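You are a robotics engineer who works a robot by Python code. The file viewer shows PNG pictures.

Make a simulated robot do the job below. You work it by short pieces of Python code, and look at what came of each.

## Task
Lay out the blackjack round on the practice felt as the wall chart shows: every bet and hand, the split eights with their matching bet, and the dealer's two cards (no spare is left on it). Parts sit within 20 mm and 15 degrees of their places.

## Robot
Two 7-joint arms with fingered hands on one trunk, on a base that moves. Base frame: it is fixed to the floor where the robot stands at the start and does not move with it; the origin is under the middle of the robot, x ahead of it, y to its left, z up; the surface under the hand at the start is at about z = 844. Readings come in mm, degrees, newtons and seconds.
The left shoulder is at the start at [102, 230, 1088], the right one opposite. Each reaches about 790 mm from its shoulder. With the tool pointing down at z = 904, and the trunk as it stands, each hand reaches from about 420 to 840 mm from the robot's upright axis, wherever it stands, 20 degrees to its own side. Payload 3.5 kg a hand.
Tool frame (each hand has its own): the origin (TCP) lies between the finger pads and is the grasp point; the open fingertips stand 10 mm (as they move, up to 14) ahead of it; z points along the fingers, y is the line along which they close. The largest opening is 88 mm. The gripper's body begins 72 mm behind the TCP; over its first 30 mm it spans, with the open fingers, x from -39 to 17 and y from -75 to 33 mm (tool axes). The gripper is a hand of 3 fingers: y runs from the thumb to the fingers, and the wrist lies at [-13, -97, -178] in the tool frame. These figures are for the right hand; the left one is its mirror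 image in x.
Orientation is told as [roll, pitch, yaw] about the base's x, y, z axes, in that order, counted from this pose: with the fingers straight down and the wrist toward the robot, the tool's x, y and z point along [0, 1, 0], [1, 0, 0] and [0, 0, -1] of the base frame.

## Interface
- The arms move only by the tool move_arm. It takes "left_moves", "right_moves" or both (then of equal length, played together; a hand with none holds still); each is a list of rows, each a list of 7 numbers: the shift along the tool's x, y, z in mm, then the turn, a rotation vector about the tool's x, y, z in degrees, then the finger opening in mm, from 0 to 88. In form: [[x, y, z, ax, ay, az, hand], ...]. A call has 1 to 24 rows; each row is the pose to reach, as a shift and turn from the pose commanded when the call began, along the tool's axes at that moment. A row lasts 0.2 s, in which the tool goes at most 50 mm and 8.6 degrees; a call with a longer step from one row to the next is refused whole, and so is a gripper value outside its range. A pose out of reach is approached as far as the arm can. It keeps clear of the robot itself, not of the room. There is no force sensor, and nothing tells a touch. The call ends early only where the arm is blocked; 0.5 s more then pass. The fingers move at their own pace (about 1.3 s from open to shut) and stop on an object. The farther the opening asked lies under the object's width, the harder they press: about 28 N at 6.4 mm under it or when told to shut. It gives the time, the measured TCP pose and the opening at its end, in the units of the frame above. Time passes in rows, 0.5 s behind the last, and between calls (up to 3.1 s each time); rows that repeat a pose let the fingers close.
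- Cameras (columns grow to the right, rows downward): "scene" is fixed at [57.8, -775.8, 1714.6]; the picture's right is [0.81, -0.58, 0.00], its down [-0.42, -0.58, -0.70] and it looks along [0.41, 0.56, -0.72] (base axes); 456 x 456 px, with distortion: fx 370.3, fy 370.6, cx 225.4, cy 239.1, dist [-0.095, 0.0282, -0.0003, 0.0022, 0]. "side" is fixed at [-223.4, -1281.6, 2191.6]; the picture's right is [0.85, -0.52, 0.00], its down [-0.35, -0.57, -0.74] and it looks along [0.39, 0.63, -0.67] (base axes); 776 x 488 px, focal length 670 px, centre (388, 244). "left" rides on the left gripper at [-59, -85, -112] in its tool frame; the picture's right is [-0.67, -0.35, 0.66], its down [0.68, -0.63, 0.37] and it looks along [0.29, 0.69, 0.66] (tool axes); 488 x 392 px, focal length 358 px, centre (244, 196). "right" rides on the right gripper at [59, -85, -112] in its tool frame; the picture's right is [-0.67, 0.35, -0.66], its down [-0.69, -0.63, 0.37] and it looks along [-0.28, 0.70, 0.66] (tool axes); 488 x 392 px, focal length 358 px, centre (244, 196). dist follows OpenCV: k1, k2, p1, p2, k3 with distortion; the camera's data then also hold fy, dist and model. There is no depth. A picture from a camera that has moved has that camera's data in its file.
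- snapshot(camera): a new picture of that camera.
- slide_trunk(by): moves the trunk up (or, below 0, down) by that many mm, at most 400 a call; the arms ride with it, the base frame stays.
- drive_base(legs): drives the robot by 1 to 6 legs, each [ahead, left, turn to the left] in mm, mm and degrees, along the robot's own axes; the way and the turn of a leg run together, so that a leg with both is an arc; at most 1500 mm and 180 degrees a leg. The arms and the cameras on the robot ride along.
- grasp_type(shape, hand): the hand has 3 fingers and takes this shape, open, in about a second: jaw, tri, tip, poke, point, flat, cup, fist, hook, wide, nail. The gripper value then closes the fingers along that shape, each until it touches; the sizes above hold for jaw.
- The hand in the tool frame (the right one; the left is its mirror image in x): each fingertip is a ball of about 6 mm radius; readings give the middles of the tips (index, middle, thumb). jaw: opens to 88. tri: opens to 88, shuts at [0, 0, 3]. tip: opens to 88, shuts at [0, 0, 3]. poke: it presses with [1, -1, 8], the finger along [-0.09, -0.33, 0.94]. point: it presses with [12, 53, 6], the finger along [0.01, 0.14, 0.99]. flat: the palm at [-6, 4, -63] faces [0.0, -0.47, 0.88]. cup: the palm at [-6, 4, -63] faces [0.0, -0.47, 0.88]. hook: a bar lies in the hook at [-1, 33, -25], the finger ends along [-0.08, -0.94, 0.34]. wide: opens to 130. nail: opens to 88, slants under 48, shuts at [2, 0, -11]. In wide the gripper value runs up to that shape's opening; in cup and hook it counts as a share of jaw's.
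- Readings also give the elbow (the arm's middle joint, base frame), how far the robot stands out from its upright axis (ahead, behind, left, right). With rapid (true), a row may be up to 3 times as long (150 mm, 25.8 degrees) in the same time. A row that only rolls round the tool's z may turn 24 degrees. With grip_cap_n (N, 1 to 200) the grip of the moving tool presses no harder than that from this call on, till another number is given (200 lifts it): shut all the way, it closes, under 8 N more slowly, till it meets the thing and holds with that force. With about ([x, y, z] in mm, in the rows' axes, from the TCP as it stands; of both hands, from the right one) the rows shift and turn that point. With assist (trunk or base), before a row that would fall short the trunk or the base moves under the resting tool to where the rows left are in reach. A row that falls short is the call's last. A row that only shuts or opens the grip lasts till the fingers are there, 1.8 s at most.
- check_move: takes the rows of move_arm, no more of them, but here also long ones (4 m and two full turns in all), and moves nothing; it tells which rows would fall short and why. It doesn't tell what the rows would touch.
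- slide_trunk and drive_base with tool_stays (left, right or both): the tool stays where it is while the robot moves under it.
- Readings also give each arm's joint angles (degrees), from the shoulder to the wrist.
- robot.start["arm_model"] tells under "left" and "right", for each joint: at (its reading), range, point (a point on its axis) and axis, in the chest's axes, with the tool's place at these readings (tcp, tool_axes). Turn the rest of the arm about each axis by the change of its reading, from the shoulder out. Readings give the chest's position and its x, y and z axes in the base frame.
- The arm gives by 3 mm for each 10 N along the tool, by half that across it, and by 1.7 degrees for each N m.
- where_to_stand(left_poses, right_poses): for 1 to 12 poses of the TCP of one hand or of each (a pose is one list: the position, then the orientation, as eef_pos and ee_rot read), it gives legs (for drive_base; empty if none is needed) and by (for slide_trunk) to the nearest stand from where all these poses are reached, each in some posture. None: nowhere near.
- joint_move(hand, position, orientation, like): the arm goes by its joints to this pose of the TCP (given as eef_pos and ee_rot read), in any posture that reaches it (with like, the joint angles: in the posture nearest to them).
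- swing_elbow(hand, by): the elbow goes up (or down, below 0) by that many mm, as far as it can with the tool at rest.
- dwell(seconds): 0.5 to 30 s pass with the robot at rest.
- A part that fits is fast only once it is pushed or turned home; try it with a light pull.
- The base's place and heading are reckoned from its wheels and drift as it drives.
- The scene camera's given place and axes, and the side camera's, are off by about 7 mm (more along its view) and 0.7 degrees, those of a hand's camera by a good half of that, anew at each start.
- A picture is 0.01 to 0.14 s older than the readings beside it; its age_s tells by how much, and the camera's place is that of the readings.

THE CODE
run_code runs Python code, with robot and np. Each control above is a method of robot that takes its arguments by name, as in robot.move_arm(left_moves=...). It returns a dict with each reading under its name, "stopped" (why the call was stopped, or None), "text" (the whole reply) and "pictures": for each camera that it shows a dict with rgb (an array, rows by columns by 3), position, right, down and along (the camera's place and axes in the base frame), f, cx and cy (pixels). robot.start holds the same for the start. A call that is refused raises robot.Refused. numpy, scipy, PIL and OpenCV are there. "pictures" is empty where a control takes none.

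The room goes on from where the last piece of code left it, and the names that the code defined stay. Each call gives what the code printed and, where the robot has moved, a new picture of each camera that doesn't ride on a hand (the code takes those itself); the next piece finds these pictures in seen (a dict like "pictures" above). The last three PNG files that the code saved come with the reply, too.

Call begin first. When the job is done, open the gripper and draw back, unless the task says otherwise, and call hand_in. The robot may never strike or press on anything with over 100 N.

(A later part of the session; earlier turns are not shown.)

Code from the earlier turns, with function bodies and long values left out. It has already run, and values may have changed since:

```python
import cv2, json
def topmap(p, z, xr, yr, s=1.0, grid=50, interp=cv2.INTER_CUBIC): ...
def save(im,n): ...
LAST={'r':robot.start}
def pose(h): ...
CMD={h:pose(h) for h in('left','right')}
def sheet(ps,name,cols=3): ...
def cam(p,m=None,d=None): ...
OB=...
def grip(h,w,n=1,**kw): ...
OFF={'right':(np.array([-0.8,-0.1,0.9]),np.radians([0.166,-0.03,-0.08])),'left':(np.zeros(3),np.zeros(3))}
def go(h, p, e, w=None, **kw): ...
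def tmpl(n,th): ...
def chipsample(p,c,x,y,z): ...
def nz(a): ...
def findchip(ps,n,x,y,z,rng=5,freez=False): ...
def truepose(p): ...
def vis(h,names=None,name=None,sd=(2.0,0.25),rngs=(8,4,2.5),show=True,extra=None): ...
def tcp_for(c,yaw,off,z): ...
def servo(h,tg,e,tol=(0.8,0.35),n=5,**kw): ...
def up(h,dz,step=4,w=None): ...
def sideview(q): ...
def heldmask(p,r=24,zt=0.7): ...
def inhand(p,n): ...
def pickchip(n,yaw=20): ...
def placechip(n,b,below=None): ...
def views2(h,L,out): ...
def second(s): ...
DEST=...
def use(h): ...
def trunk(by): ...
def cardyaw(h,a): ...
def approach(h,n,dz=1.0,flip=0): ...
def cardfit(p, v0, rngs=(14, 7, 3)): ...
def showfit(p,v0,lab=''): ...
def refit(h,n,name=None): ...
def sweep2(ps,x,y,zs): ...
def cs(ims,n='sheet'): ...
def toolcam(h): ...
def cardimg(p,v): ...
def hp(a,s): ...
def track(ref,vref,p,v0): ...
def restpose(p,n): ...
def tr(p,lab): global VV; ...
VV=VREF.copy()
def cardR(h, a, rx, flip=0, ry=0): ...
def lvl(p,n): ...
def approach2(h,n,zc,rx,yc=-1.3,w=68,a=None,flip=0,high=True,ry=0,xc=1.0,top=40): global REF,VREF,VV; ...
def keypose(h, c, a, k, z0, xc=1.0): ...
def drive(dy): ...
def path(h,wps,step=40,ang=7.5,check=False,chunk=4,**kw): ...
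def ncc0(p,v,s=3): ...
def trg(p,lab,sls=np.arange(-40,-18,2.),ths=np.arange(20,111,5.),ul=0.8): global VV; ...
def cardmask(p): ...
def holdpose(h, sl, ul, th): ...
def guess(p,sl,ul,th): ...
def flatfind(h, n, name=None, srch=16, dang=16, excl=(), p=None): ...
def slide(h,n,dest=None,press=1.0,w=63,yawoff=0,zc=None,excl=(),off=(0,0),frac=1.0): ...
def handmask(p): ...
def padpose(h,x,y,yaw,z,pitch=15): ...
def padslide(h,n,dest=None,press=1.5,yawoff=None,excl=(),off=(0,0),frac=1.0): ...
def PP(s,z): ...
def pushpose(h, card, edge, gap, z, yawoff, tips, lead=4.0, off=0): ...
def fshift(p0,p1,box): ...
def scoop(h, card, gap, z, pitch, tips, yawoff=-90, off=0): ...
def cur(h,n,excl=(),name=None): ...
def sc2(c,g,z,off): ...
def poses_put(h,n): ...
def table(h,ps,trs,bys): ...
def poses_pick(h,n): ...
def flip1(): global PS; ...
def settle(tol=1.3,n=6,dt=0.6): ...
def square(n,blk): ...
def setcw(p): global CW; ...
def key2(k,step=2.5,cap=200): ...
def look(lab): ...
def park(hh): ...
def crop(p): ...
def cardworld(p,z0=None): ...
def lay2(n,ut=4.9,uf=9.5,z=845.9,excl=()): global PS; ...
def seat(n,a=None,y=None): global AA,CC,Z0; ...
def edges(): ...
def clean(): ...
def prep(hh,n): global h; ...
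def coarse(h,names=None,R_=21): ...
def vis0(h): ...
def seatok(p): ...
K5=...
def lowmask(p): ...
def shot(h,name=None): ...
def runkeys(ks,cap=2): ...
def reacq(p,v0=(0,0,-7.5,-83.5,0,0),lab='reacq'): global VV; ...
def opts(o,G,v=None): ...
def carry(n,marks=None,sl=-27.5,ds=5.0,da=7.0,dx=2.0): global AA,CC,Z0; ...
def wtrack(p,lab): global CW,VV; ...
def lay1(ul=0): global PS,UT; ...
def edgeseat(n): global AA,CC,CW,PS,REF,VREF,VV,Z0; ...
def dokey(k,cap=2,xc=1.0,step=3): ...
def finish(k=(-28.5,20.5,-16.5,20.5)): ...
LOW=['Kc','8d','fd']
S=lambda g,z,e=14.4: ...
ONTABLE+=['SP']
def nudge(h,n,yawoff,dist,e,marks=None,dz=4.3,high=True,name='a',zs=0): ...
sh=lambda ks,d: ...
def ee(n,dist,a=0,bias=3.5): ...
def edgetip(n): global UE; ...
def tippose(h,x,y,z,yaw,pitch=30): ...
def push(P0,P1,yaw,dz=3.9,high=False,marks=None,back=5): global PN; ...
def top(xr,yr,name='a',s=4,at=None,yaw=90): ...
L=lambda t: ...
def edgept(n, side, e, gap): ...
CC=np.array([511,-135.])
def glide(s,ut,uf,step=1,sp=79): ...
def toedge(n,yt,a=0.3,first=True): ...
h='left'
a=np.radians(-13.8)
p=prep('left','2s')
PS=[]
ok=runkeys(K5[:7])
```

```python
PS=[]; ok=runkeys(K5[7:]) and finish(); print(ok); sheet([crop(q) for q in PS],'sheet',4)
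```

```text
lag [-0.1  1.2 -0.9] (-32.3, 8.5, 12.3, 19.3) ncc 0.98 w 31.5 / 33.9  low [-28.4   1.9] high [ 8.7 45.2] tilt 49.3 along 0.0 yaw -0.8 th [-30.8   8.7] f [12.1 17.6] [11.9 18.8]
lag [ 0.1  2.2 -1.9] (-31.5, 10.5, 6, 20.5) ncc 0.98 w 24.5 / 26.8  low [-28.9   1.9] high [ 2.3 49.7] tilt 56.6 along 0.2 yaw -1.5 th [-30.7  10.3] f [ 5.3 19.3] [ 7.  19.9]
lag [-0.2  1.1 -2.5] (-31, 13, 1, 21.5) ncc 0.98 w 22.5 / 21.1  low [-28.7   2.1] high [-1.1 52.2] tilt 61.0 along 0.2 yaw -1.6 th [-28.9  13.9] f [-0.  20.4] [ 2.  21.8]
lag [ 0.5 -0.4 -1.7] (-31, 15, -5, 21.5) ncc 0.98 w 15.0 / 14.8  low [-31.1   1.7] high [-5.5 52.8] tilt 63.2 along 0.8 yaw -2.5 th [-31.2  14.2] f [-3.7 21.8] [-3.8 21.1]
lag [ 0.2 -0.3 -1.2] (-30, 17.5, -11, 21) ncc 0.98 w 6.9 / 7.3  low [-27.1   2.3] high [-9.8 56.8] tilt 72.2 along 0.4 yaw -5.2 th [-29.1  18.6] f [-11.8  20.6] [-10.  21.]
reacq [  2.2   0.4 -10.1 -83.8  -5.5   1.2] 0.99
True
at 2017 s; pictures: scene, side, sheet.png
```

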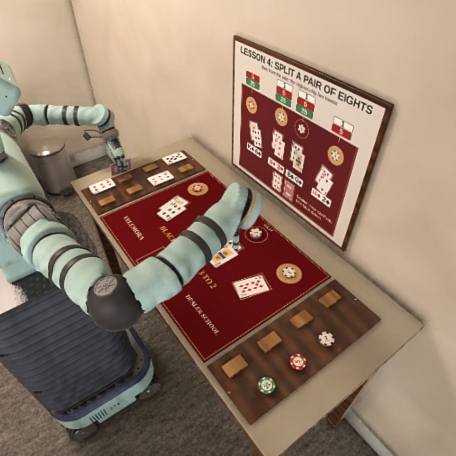

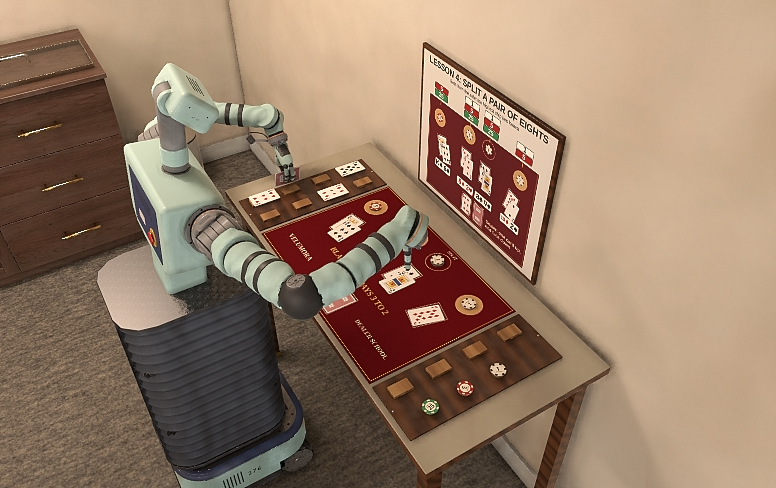

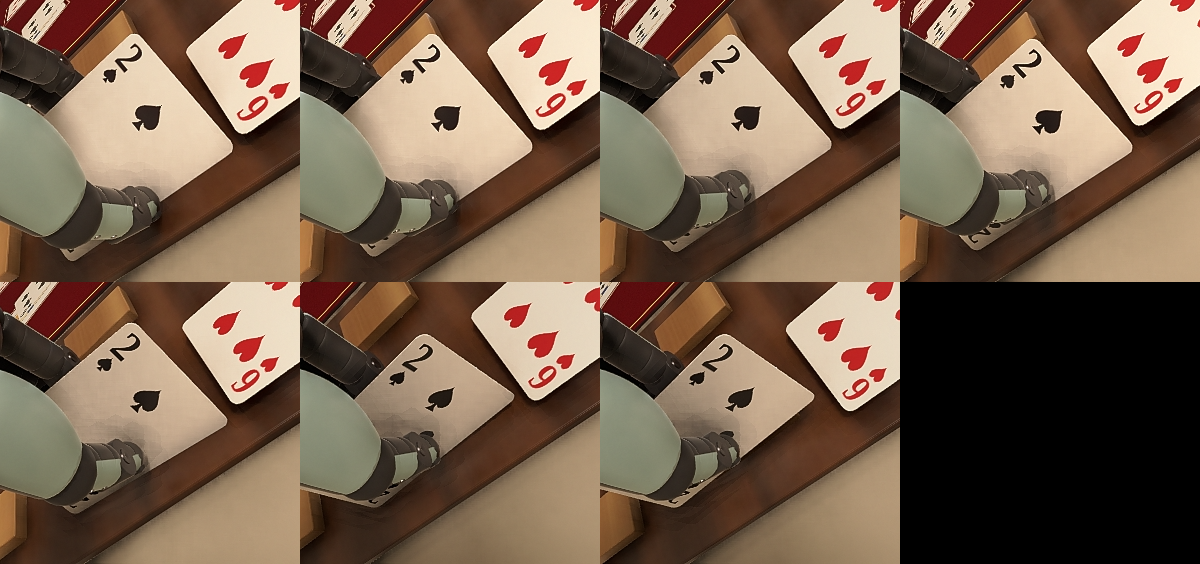

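```python
ONTABLE.remove('2s'); up(h,90,20)
go(h,[470,150,1010],CMD[h][1],step=35)
drive(-375); trunk(-20)
print(pose('left')[0],pose('right')[0],LAST['r']['left_elbow'],LAST['r']['right_elbow'])
p=shot(h); reacq(p,VV)
DEST['tmp']=(461,-327.5,-15)
OFF['left']=(np.array([2,-12.,0]),np.array([0,0,-.025]))
p=carry('tmp',ds=6,da=5,dx=1.5)
```

```text
[1.8, -243.2, 1.8] [519.0, 234.0, 428.0, 598.0] chest axes: [[0.9926, 0.0271, -0.1183], [-0.0269, 0.9996, 0.0026], [0.1183, 0.0006, 0.993]]
chest [14.3, -245.0, 1149.6] elbows [332.2, 132.5, 1124.9] [126.4, -775.5, 1192.3]
[ 462.7 -218.4  991.4] [ 468.1 -645.3 1049.5] [332.2, 132.5, 1124.9] [126.4, -775.5, 1192.3]
reacq [  2.5   1.6  -8.4 -80.7  -4.6   1.9] 0.88
coarse 1633 -1.0 [  1.5 -10.5   3. ] vis [ 459.84 -309.73  946.99] [  2.18   2.89 -95.96] read [ 460.2 -298.4  944. ] n 19 med 0.07 sd [0.53 0.53 1.18] w 0.4
over v [  2.44   1.41  -8.79 -81.1   -4.47   2.02] ncc 0.984 finger edge y,z [  5.8 -37. ] thumb edge [-3.  19.5] w 0.4 tips [[3.7, 3.4], [6.2, 3.2], [-5.2, 2.2]]
vis [ 463.19 -310.01  869.28] [  2.24   3.09 -95.99] read [ 464.3 -299.3  866. ] n 13 med 0.05 sd [0.32 1.58 1.29] w 0.1
low v [  2.62   2.18  -7.62 -80.98  -4.36   2.05] ncc 0.953 finger edge y,z [  6.7 -35.9] thumb edge [-2.3 20.6] w 0.1 tips [[3.7, 3.4], [6.2, 3.2], [-5.2, 2.2]]
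  low [-27.3   3.4] high [-15.3  59.3] tilt 77.8 along 0.6 yaw -10.0 th [-29.   21.8] f [-19.8  20. ] [-18.3  20.6]
[343.9, 45.9, 1050.1]
at 2031 s; pictures: scene, side, a.png
```

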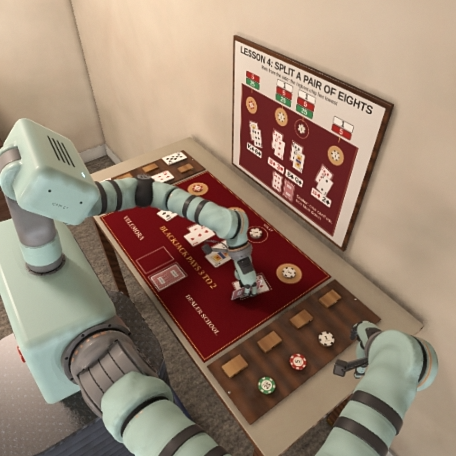

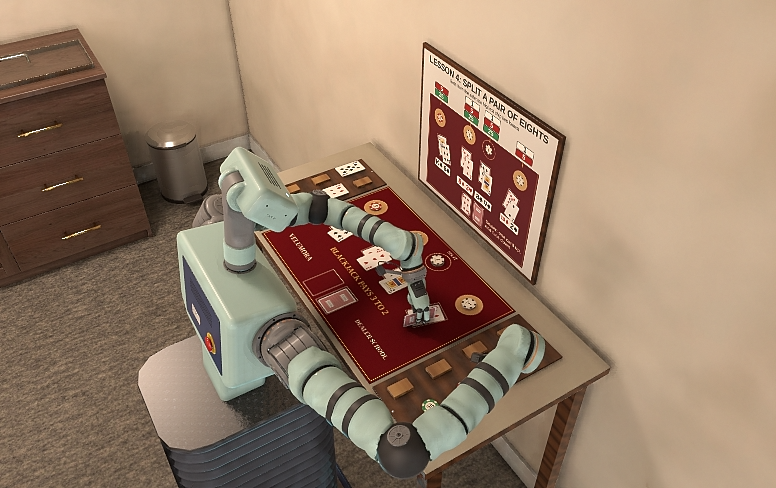

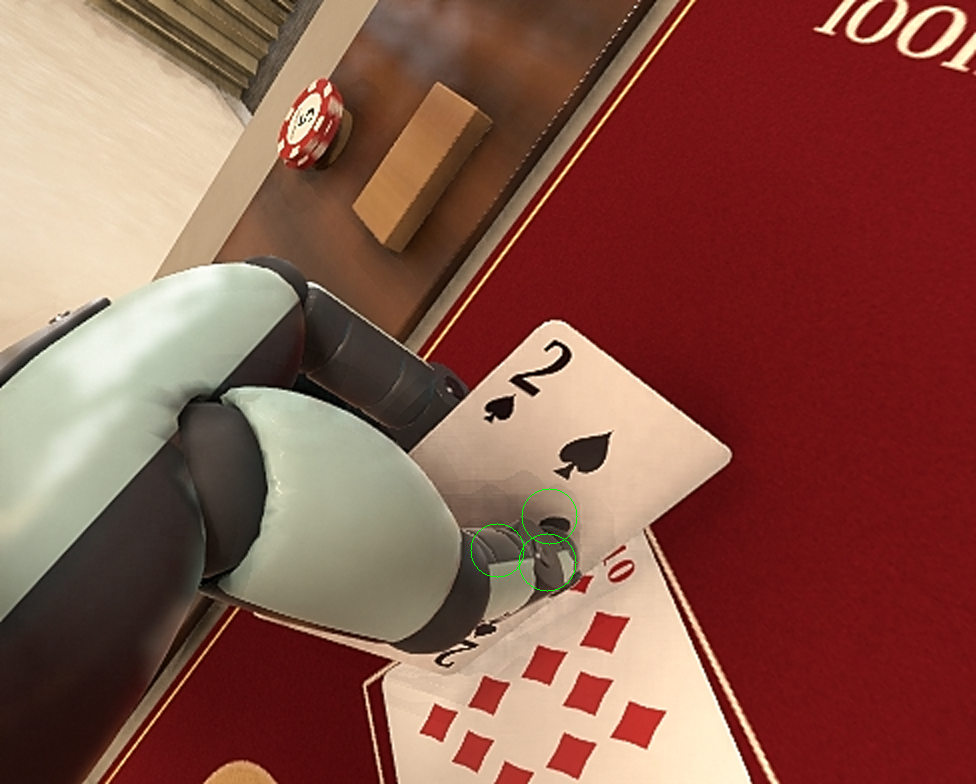

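```python
lay1(ul=1.2,du=5.8)
save(cv2.resize(PS[-1]['rgb'],None,fx=2,fy=2,interpolation=cv2.INTER_CUBIC),'a')
```

```text
loose ncc 0.96 w 3.6 / 4  low [-32.   2.] high [-4.1 51.8] tilt 60.6 along -0.7 yaw -14.7 th [-30.5  19. ] f [-14.5  17. ] [-14.6  18.2]
(-32, 15, -12.8, 15.5) ncc 0.96 w 7.2 / 7.2  low [-31.1   1.5] high [-4.8 52.1] tilt 62.2 along -1.5 yaw -18.9 th [-32.4  15.6] f [-12.2  13.5] [-12.6  15.2]
(-32.5, 11, -11, 13) ncc 0.97 w 7.2 / 7.2  low [-27.6   1.7] high [-7.5 55. ] tilt 68.8 along -2.7 yaw -23.6 th [-31.8  11.7] f [-11.4  11. ] [-12.   12.6]
UT 7.3904015961901335
-7 ncc 0.97 w 12.1 / 13.6  low [-26.7   0.8] high [-6.6 54.1] tilt 68.8 along -2.5 yaw -23.5 th [-31.1   7.8] f [-5.9 10. ] [-7.2 11. ]
-1 ncc 0.96 w 18.7 / 19.5  low [-29.1   0.2] high [ 0.7 48.7] tilt 58.0 along -2.5 yaw -21.8 th [-32.6   6.6] f [-0.4 10.4] [-1.9 11. ]
5 ncc 0.97 w 25.0 / 25.2  low [-31.4  -0.1] high [ 8.  40.9] tilt 45.9 along -1.6 yaw -18.1 th [-34.4   6.1] f [ 6.4 11.2] [ 5.  11.3]
11 ncc 0.96 w 32.4 / 31.2  low [-31.6   0.1] high [13.1 35.3] tilt 38.1 along -2.1 yaw -18.0 th [-34.2   8. ] f [11.6 10.9] [10.4 11.2]
lag [-0.5 -0.4  1.5] elbow [332.0, 41.1, 1024.9]
at 2039 s; pictures: scene, side, sheet.png, a.png
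```

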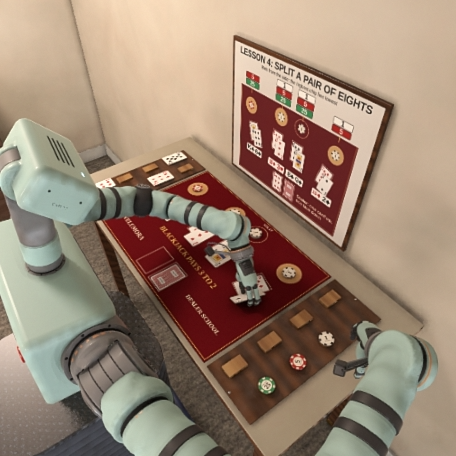

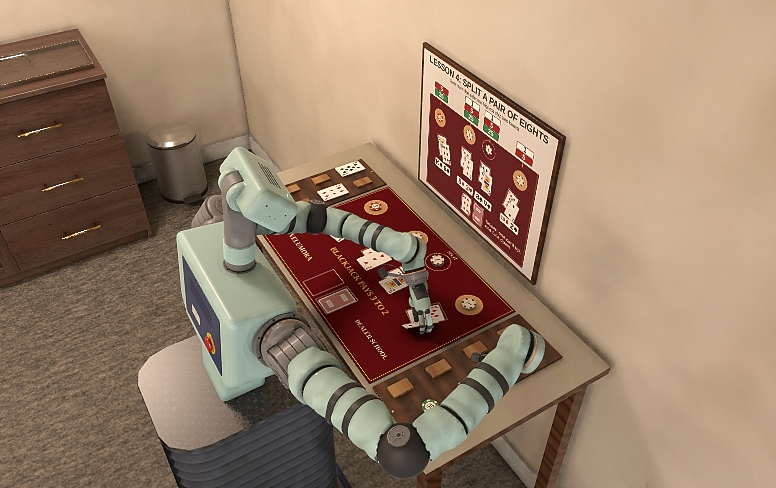

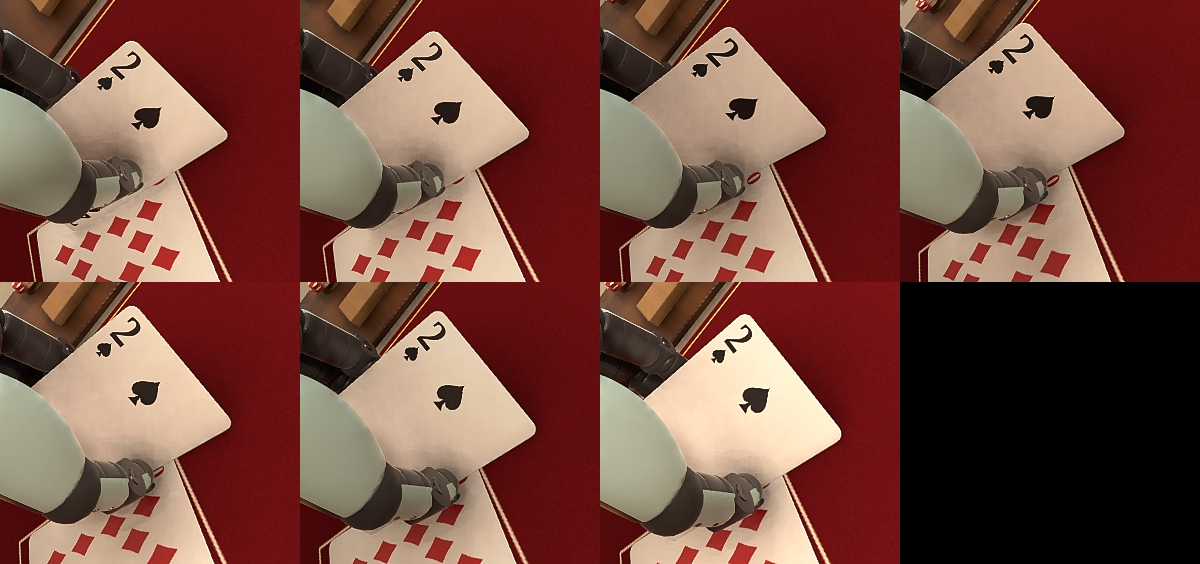

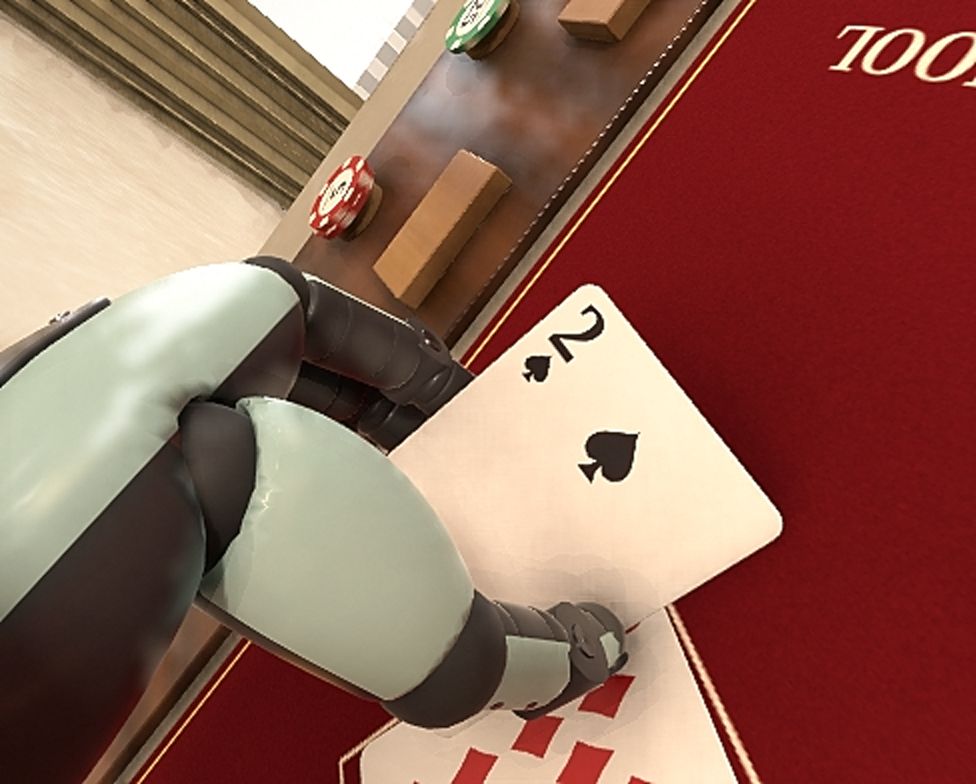

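```python
lay2('tmp',ut=7.6,uf=8.8,z=846.1)
OB['2s']['v']=OB['tmp']['v'].copy()
up(h,15,15); grip(h,30,2,grip_cap_n=200)
p=top((390,570),(-400,-220),name='b',at=(520,-295),yaw=100)
```

```text
17 ncc 0.96 w 38.3 / 37.0  low [-32.1   0.1] high [18.8 25.3] tilt 26.1 along -2.2 yaw -18.1 th [-35.4   7.8] f [17.3  7.4] [17.   7.2]
23 ncc 0.97 w 42.3 / 43.0  low [-31.3   0. ] high [22.6 18.2] tilt 18.5 along -1.3 yaw -17.1 th [-33.6   7.7] f [22.7  7.3] [22.2  7.8]
29 ncc 0.98 w 51.6 / 49.0  low [-36.1   0.6] high [20.9  0.5] tilt -0.1 along 3.7 yaw -5.6 th [-35.5   7.1] f [28.8  7.5] [28.9  6.4]
35 ncc 0.97 w 56.4 / 55.0  low [-35.6   0.5] high [21.4  0.5] tilt 0.0 along 3.7 yaw -6.0 th [-32.7   7. ] f [35.1  7.3] [35.8  7.8]
40 ncc 0.97 w 61.3 / 60.0  low [-35.5   0.9] high [21.6  0.7] tilt -0.2 along 3.9 yaw -6.2 th [-33.4   7.9] f [40.5  7.7] [40.6  8.2]
tracker [ 466.  -327.6   -6.2  846.1]
tmp at [ 465.2 -328.1   -6.2  846.1] error [ 4.2 -0.6  8.8] pts 13 med 0.08
vis [ 521.52 -296.56  938.62] [-5.0000e-02  2.9760e+01 -1.0004e+02] read [ 521.5 -283.9  937.5] n 24 med 0.1 sd [0.37 0.4  0.44] w 30.9
at 2049 s; pictures: scene, side, a.png, sheet.png, b.png
```

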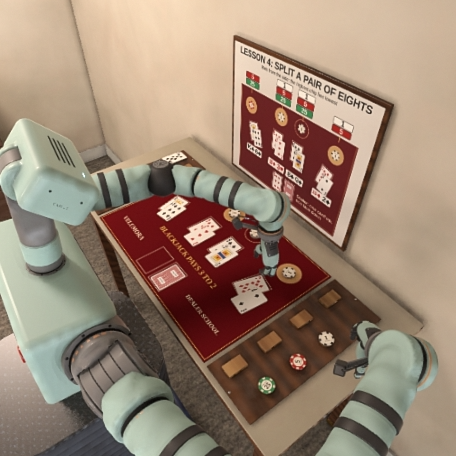

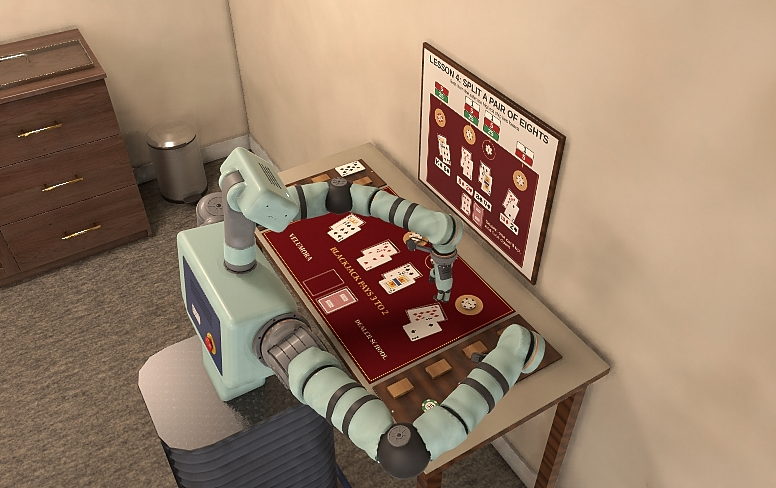

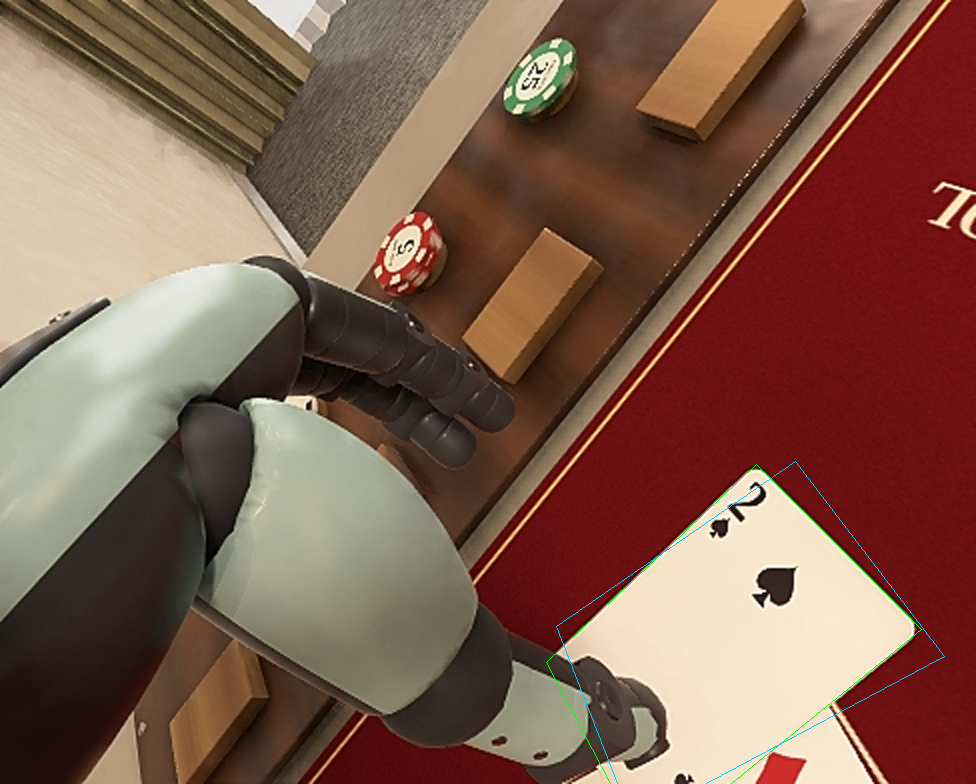

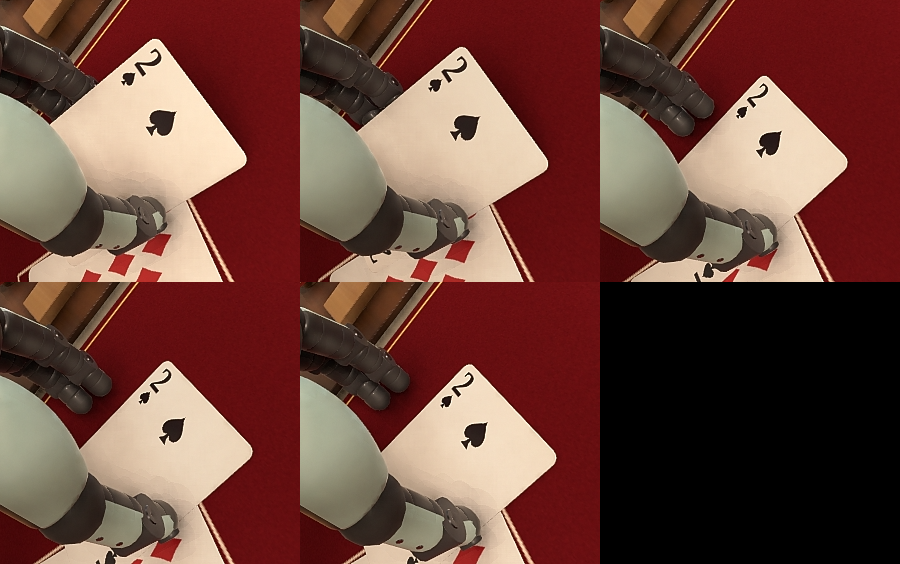

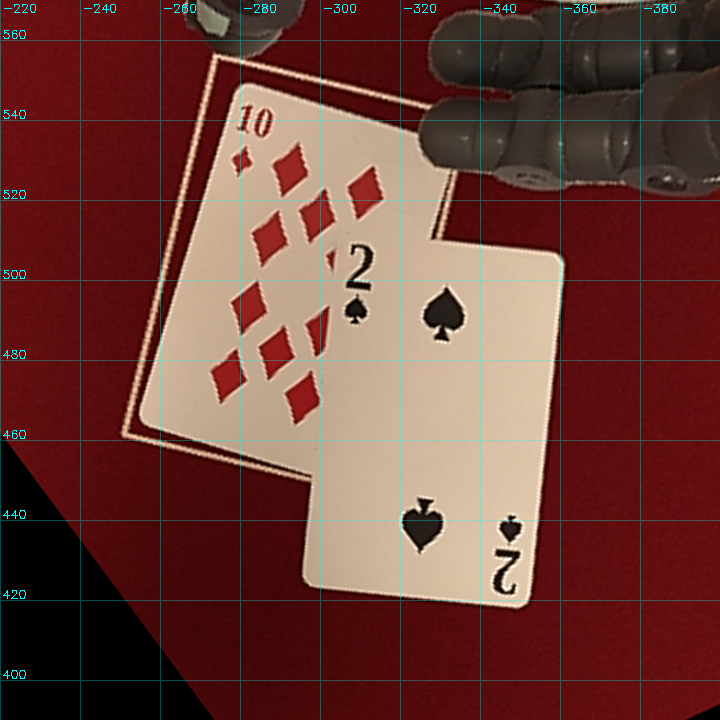

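```python
OB['2s']['v']=np.array([465.3,-328.1,-6.0,846.1])
P0=edgept('2s',-1,-4,8); a=np.radians(-9); P1=P0+np.array([-np.sin(a),np.cos(a)])*(6.4+12); print(P0,P1)
push(P0,P1,-98,dz=3.4,back=3,high=True)
p=top((390,570),(-400,-220),at=(530,-290),yaw=100)
```

```text
[ 457.49617066 -364.08138752] [ 460.37456482 -345.90792205]
dz 1.11 dz 1.62 dz 0.75 lag [-1.2 -0.7  1.1] lag [-2.5 -1.1  3.1] [-5.3 21.2  3.6  8.5 20.7  3. ]
vis [ 532.43 -292.2   939.81] [-2.000e-02  2.963e+01 -9.987e+01] read [ 531.1 -279.5  938.1] n 24 med 0.12 sd [0.39 0.37 0.45] w 31.5
at 2061 s; pictures: scene, side, a.png
```

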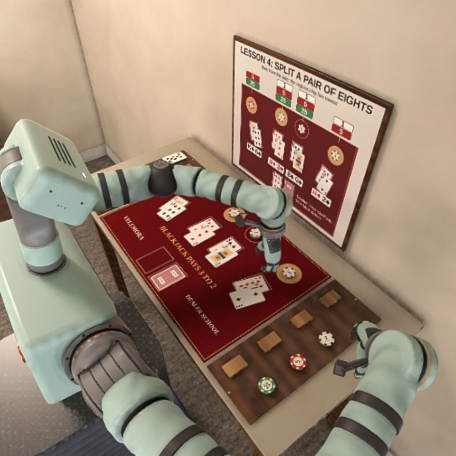

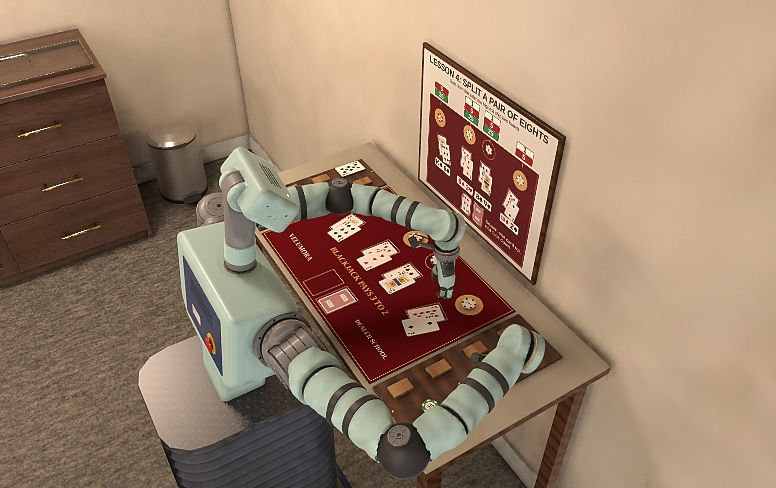

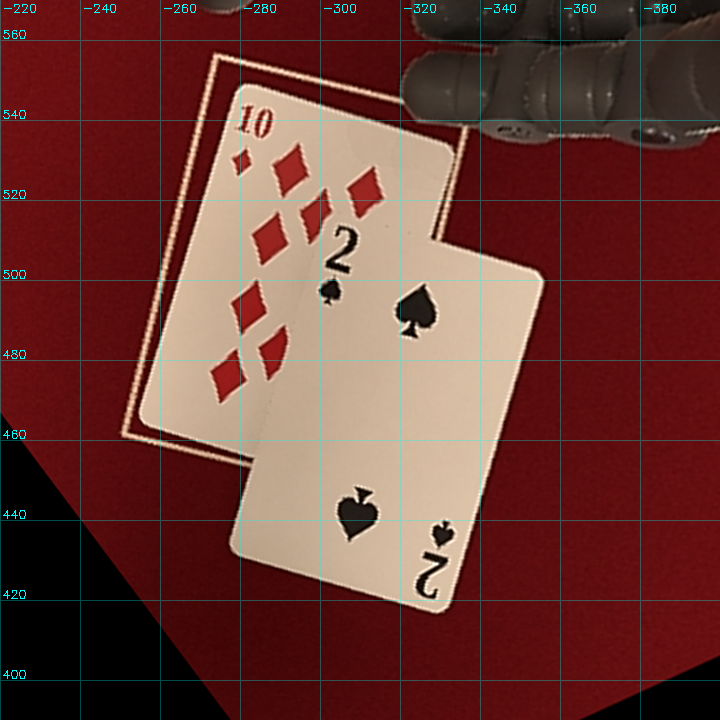

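```python
OB['2s']['v']=np.array([466.7,-316.6,-16.3,846.2])
P0=edgept('2s',-1,11,8); a=np.radians(-15); P1=P0+np.array([-np.sin(a),np.cos(a)])*(6.4+11.5); print(P0,P1)
push(P0,P1,-103,dz=3.8,back=3)
p=top((390,570),(-400,-220),at=(530,-290),yaw=100)
```

```text
[ 466.98545667 -354.81620748] [ 471.61831757 -337.52613519]
dz 0.08 dz 2.56 lag [ 0.2 -0.6  0.4] lag [-0.2 -1.8 -0.7] [-5.2 21.8  3.2  8.5 20.7  3. ]
vis [ 531.58 -290.44  941.58] [ 6.000e-02  2.977e+01 -9.998e+01] read [ 531.2 -277.7  941.9] n 23 med 0.13 sd [0.4  0.39 0.46] w 29.9
at 2070 s; pictures: scene, side, a.png
```

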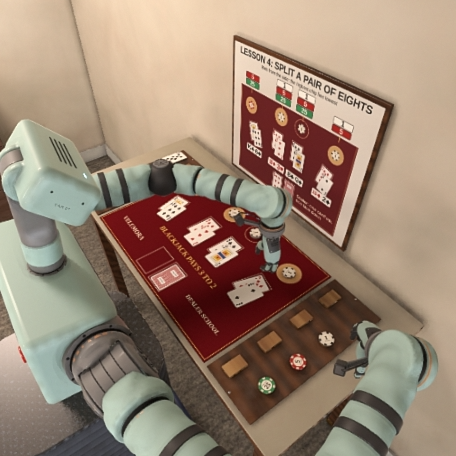

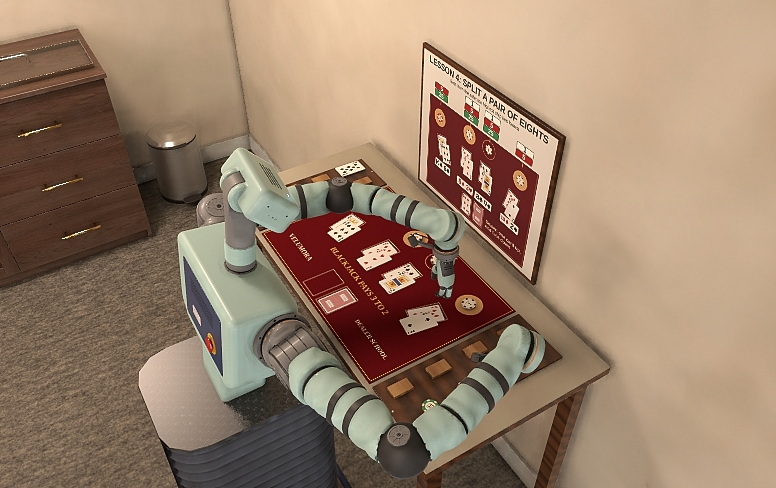

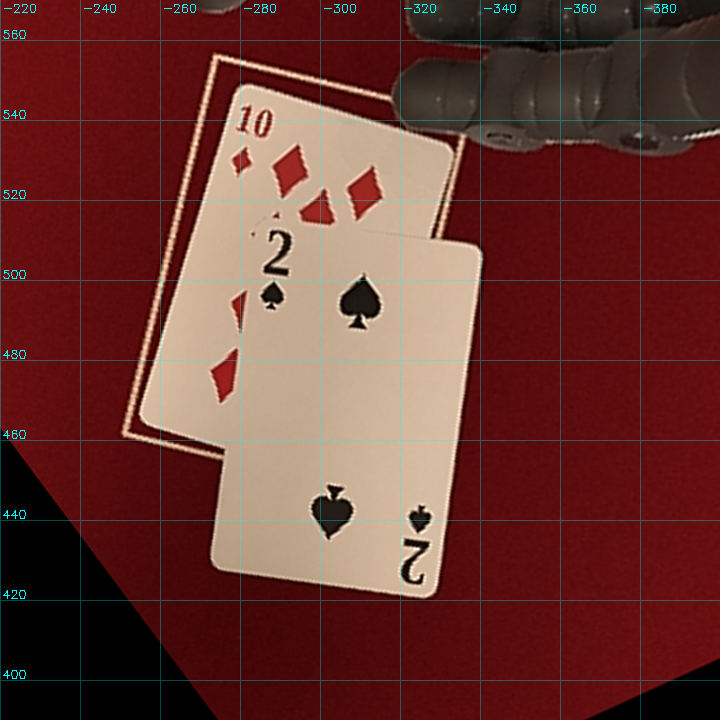

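```python
OB['2s']['v']=np.array([468.3,-306.5,-7.6,846.2])
P0=edgept('2s',-1,-30,8); a=np.radians(-10); P1=P0+np.array([-np.sin(a),np.cos(a)])*(6.4+5); print(P0,P1)
push(P0,P1,-100,dz=3.7,back=3)
p=top((390,570),(-400,-220),at=(530,-290),yaw=100)
```

```text
[ 433.72294991 -338.81079707] [ 435.70253913 -327.58398868]
dz 0.80 dz 1.28 lag [-0.3 -2.1  0.5] lag [-0.9 -2.6  0.5] [-4.6 21.8  2.2  9.4 20.9  2.8]
vis [ 530.46 -291.63  939.66] [ 5.000e-02  2.985e+01 -9.997e+01] read [ 530.6 -280.4  939.4] n 22 med 0.09 sd [0.4  0.38 0.45] w 31.7
at 2080 s; pictures: scene, side, a.png
```

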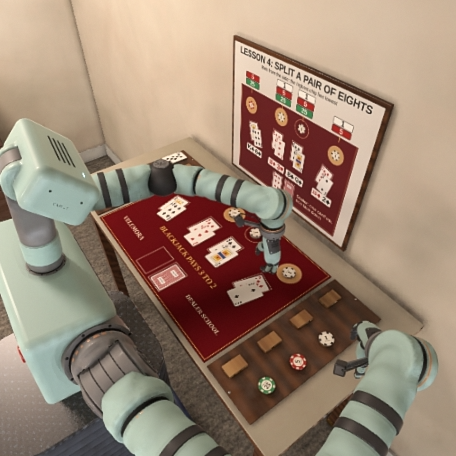

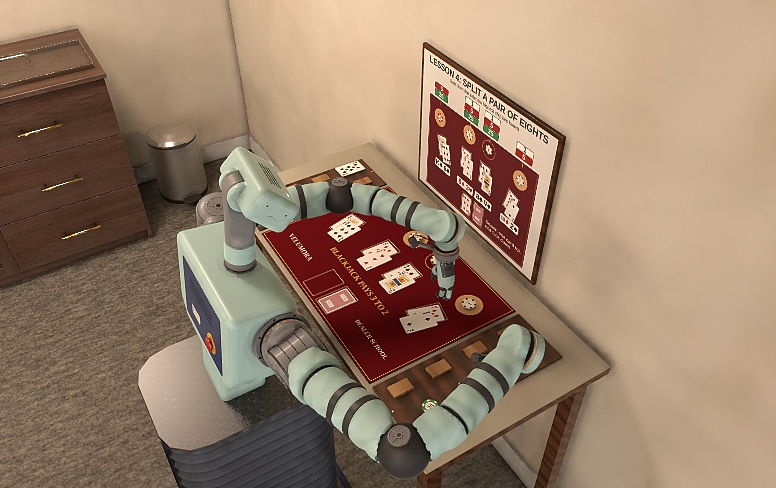

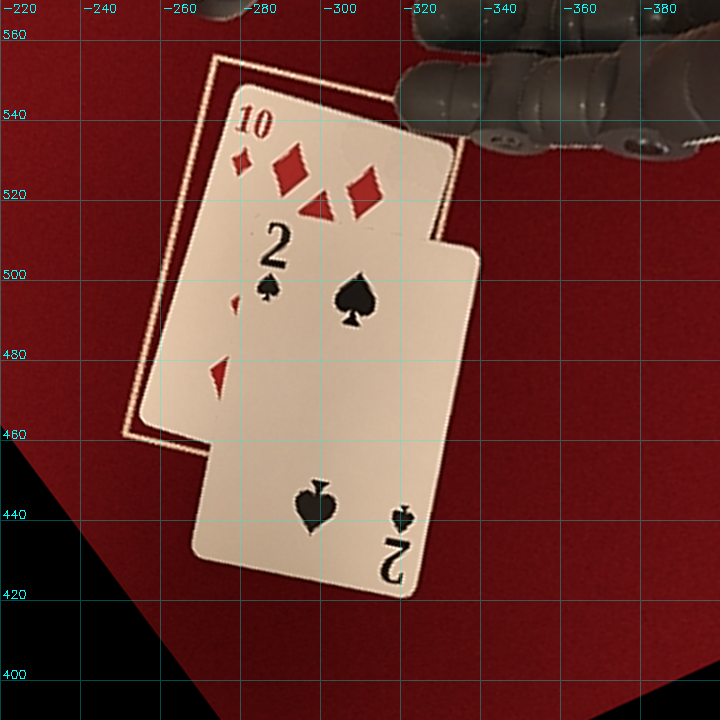

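```python
OB['2s']['v']=np.array([469.3,-303.7,-11,846.3]); ONTABLE.remove('10d'); LOW.append('10d'); ONTABLE.append('2s')
up(h,50,25); go(h,[440,-60,1000],[0,0,-85],68,step=35,grip_cap_n=200)
trunk(30); drive(360)
print(pose('left')[0],pose('right')[0],LAST['r']['left_elbow'],LAST['r']['right_elbow'])
OFF['left']=(np.array([15,-10.,0]),np.array([0,0,-.025]))
p=prep('left','6h'); print(seatok(p))
```

```text
chest [7.1, -244.0, 1178.1] elbows [226.9, 242.1, 1164.0] [127.2, -773.8, 1203.8]
[-5.7, 109.2, 1.8] [513.0, 236.0, 550.0, 595.0] chest axes: [[0.9934, 0.0317, -0.1102], [-0.032, 0.9995, -0.0005], [0.1102, 0.004, 0.9939]]
[ 429.4  309.7 1028.9] [ 461.  -287.8 1080.3] [216.4, 594.9, 1167.0] [124.1, -419.6, 1205.0]
coarse 2716 -1.5 [18.  -7.5  0.5] vis [333.6  398.05 945.61] [ 4.000e-02 -6.000e-02 -9.036e+01] read [314.4 405.4 944.6] n 39 med 0.06 sd [0.4  0.18 0.59] w 67.0
6h was [ 3.301e+02  3.964e+02 -2.000e-01  8.568e+02] now [329.6 396.5 856.8] -0.0 tilt 0.0 41 0.04
rest pose in tool [ 1.06  0.01  1.2  -0.13 -0.04  0.06] cardfit [ 1.06  0.03  1.28 -0.17 -0.25  0.11] elbow 1132.2
lag [-0.  -0.9 -0.3]
every row is in reach
 [21.4, 84.0, -38.6, 118.4, 125.1, -60.3, -51.6]
True
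at 2094 s; pictures: scene, side, a.png
```

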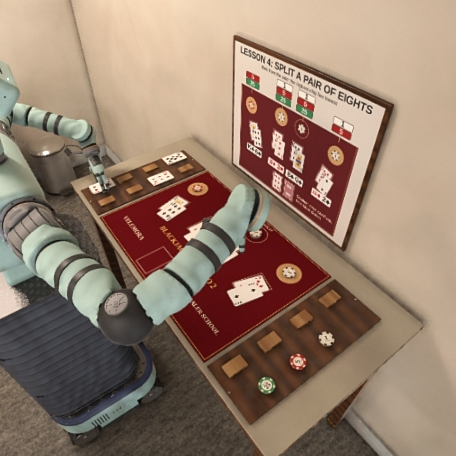

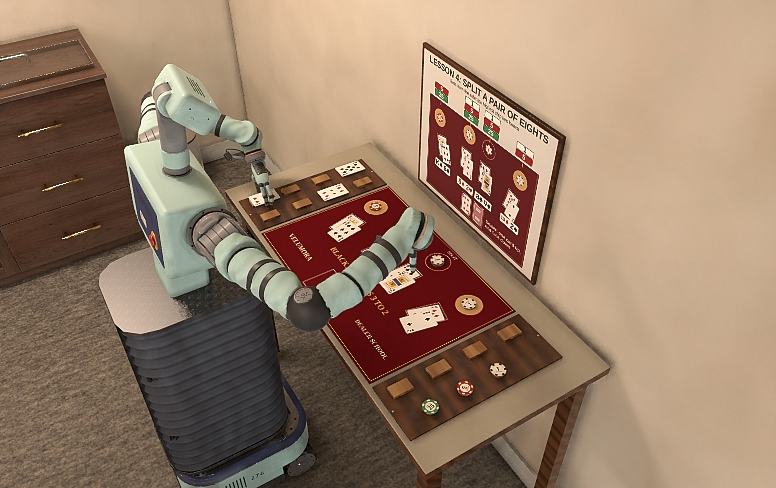

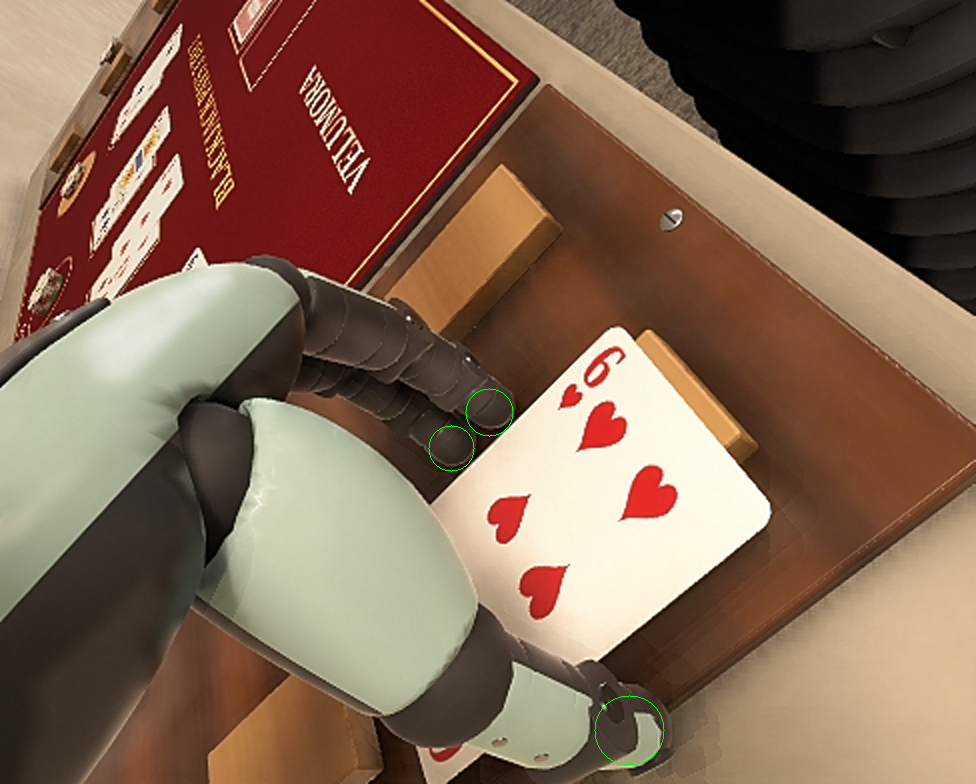

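```python
a=topmap(cam(p)|{'rgb':p['rgb']},856.4,(260,380),(340,450),4,10); b=topmap(cam(p)|{'rgb':p['rgb']},846.4,(260,380),(340,450),4,10)
save(np.hstack([a,b]),'a')
```

```text
at 2094 s; pictures: a.png
```

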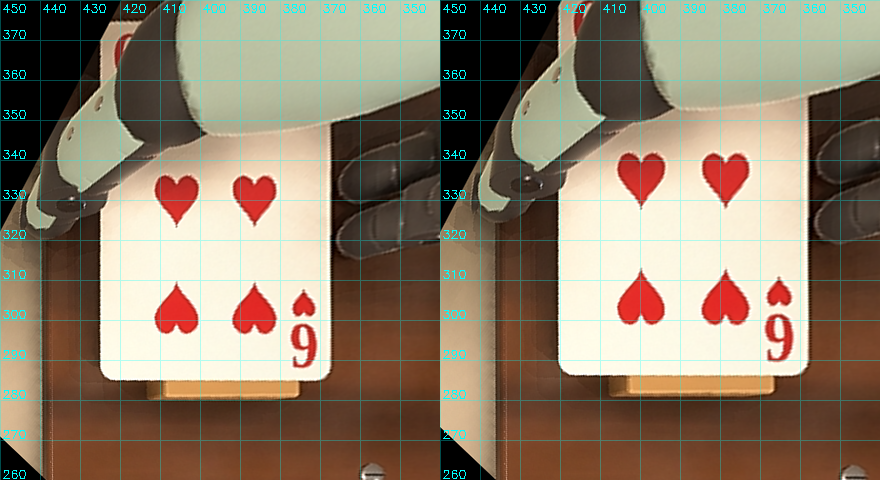

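```python
q=square('6h',(329.6,392.2,0.2))
```

```text
vis [329.75 396.19 859.36] [-3.000e-02  7.000e-02 -9.006e+01] read [310.2 405.4 859.3] n 22 med 0.03 sd [0.1  0.34 0.59] w 73.3
58.6
6h was [3.296e+02 3.922e+02 2.000e-01 8.568e+02] now [330.1 392.6 856.6] 0.6 tilt 0.1 29 0.03
at 2100 s; pictures: scene, side, a.png
```

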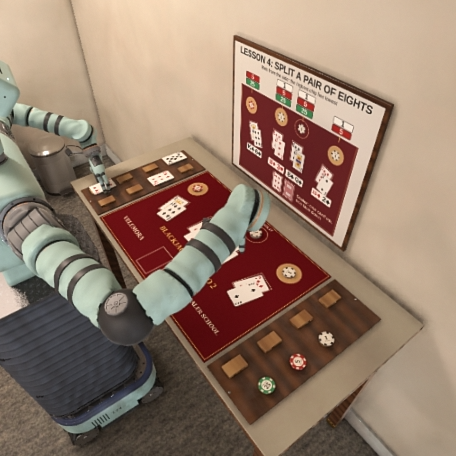

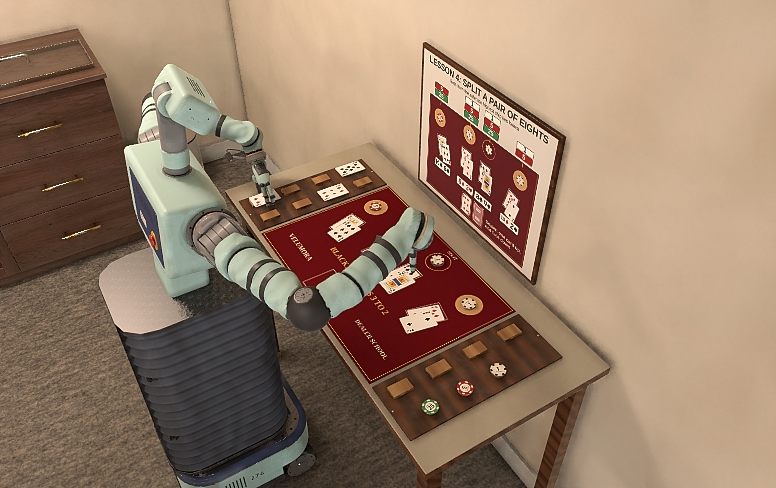

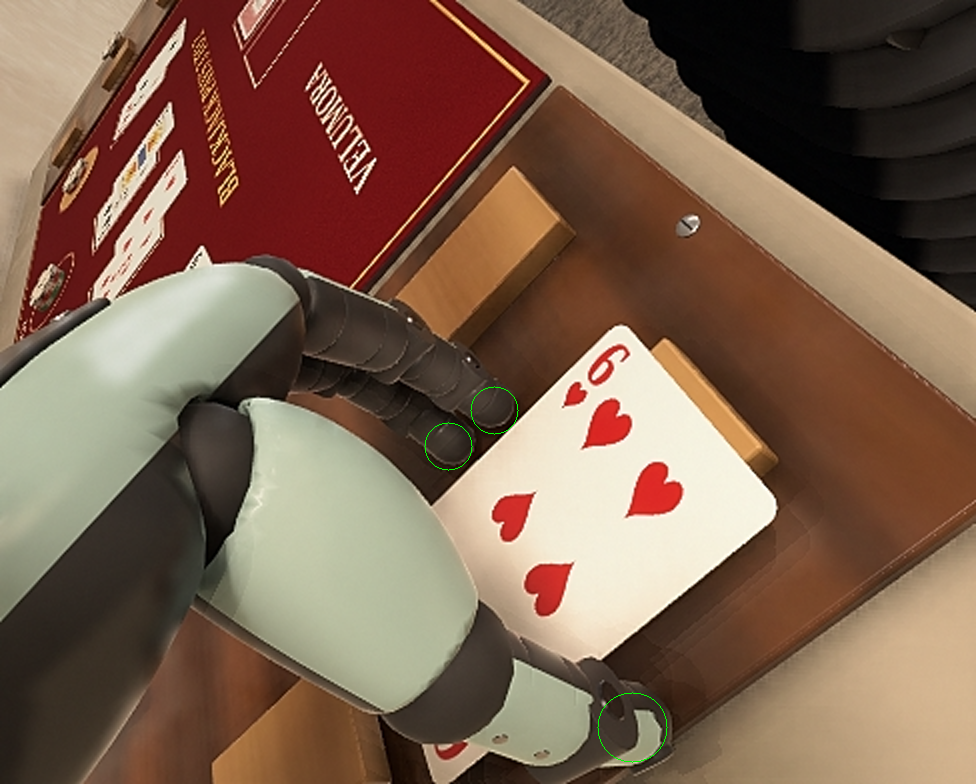

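```python
p=seat('6h'); print(seatok(p))
if seatok(p):
    CC=CC+[-1.5,0]
    PS=[]; ok=runkeys(K5[:7]); print(ok); sheet([crop(q) for q in PS],'sheet',4)
```

```text
rest pose in tool [ 0.77  0.01  1.05 -0.19  0.02  0.23] cardfit [ 0.77  0.04  1.1  -0.19 -0.04  0.25] elbow 1132.6
lag [ 0.2 -0.4  1. ]
True
lag [-0.7 -0.6  0.4] (-35.7, 12.3, 35.5, 8.3) ncc 1.0 w 59.6 / 59.3  low [-28.3  10.6] high [28.9 10.7] tilt 0.0 along 1.3 yaw 1.1 th [-36.2  12. ] f [35.6  7. ] [35.2  8. ]
lag [-0.5 -0.3  0.8] (-34.3, 11.8, 31.8, 7.8) ncc 0.99 w 53.0 / 54.2  low [-27.2   8.9] high [29.4 17. ] tilt 8.1 along 0.8 yaw -0.4 th [-32.8  11.2] f [32.5  6.3] [31.7  7.9]
lag [ 0.1  0.2 -0.1] (-33.8, 10.0, 28.8, 7.6) ncc 0.99 w 51.2 / 50.6  low [-27.2   8.1] high [28.8 19.7] tilt 11.7 along 1.0 yaw -0.6 th [-32.9   9.2] f [30.  7.] [30.2  7.5]
lag [-1.   0.4  0.3] (-33.5, 8.3, 26, 8.8) ncc 0.98 w 46.6 / 47.5  low [-25.2   5.9] high [25.4 32.6] tilt 27.9 along 1.6 yaw 0.4 th [-31.9   8.5] f [26.   8.9] [26.6  8.9]
lag [-0.6  0.5  0. ] (-33, 7.7, 22.8, 15) ncc 0.98 w 44.4 / 44.3  low [-28.4   3.2] high [20.9 32.2] tilt 30.5 along 1.2 yaw -1.5 th [-31.8   7.6] f [22.9 13.6] [23.4 14.8]
lag [-1.6 -1.2  0.4] (-33, 7.8, 19.1, 19) ncc 0.98 w 41.1 / 41.3  low [-32.5   1.1] high [16.2 30.8] tilt 31.3 along 1.5 yaw -2.9 th [-33.8   8.2] f [18.8 17.2] [20.7 19.3]
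lag [-0.3  0.3  1.2] (-32.5, 7.8, 16.0, 19) ncc 0.98 w 37.1 / 37.8  low [-30.9   1.2] high [12.1 38.8] tilt 41.2 along 1.5 yaw -3.0 th [-32.2   8.9] f [14.6 17.2] [17.6 18.8]
True
at 2110 s; pictures: scene, side, a.png, sheet.png
```

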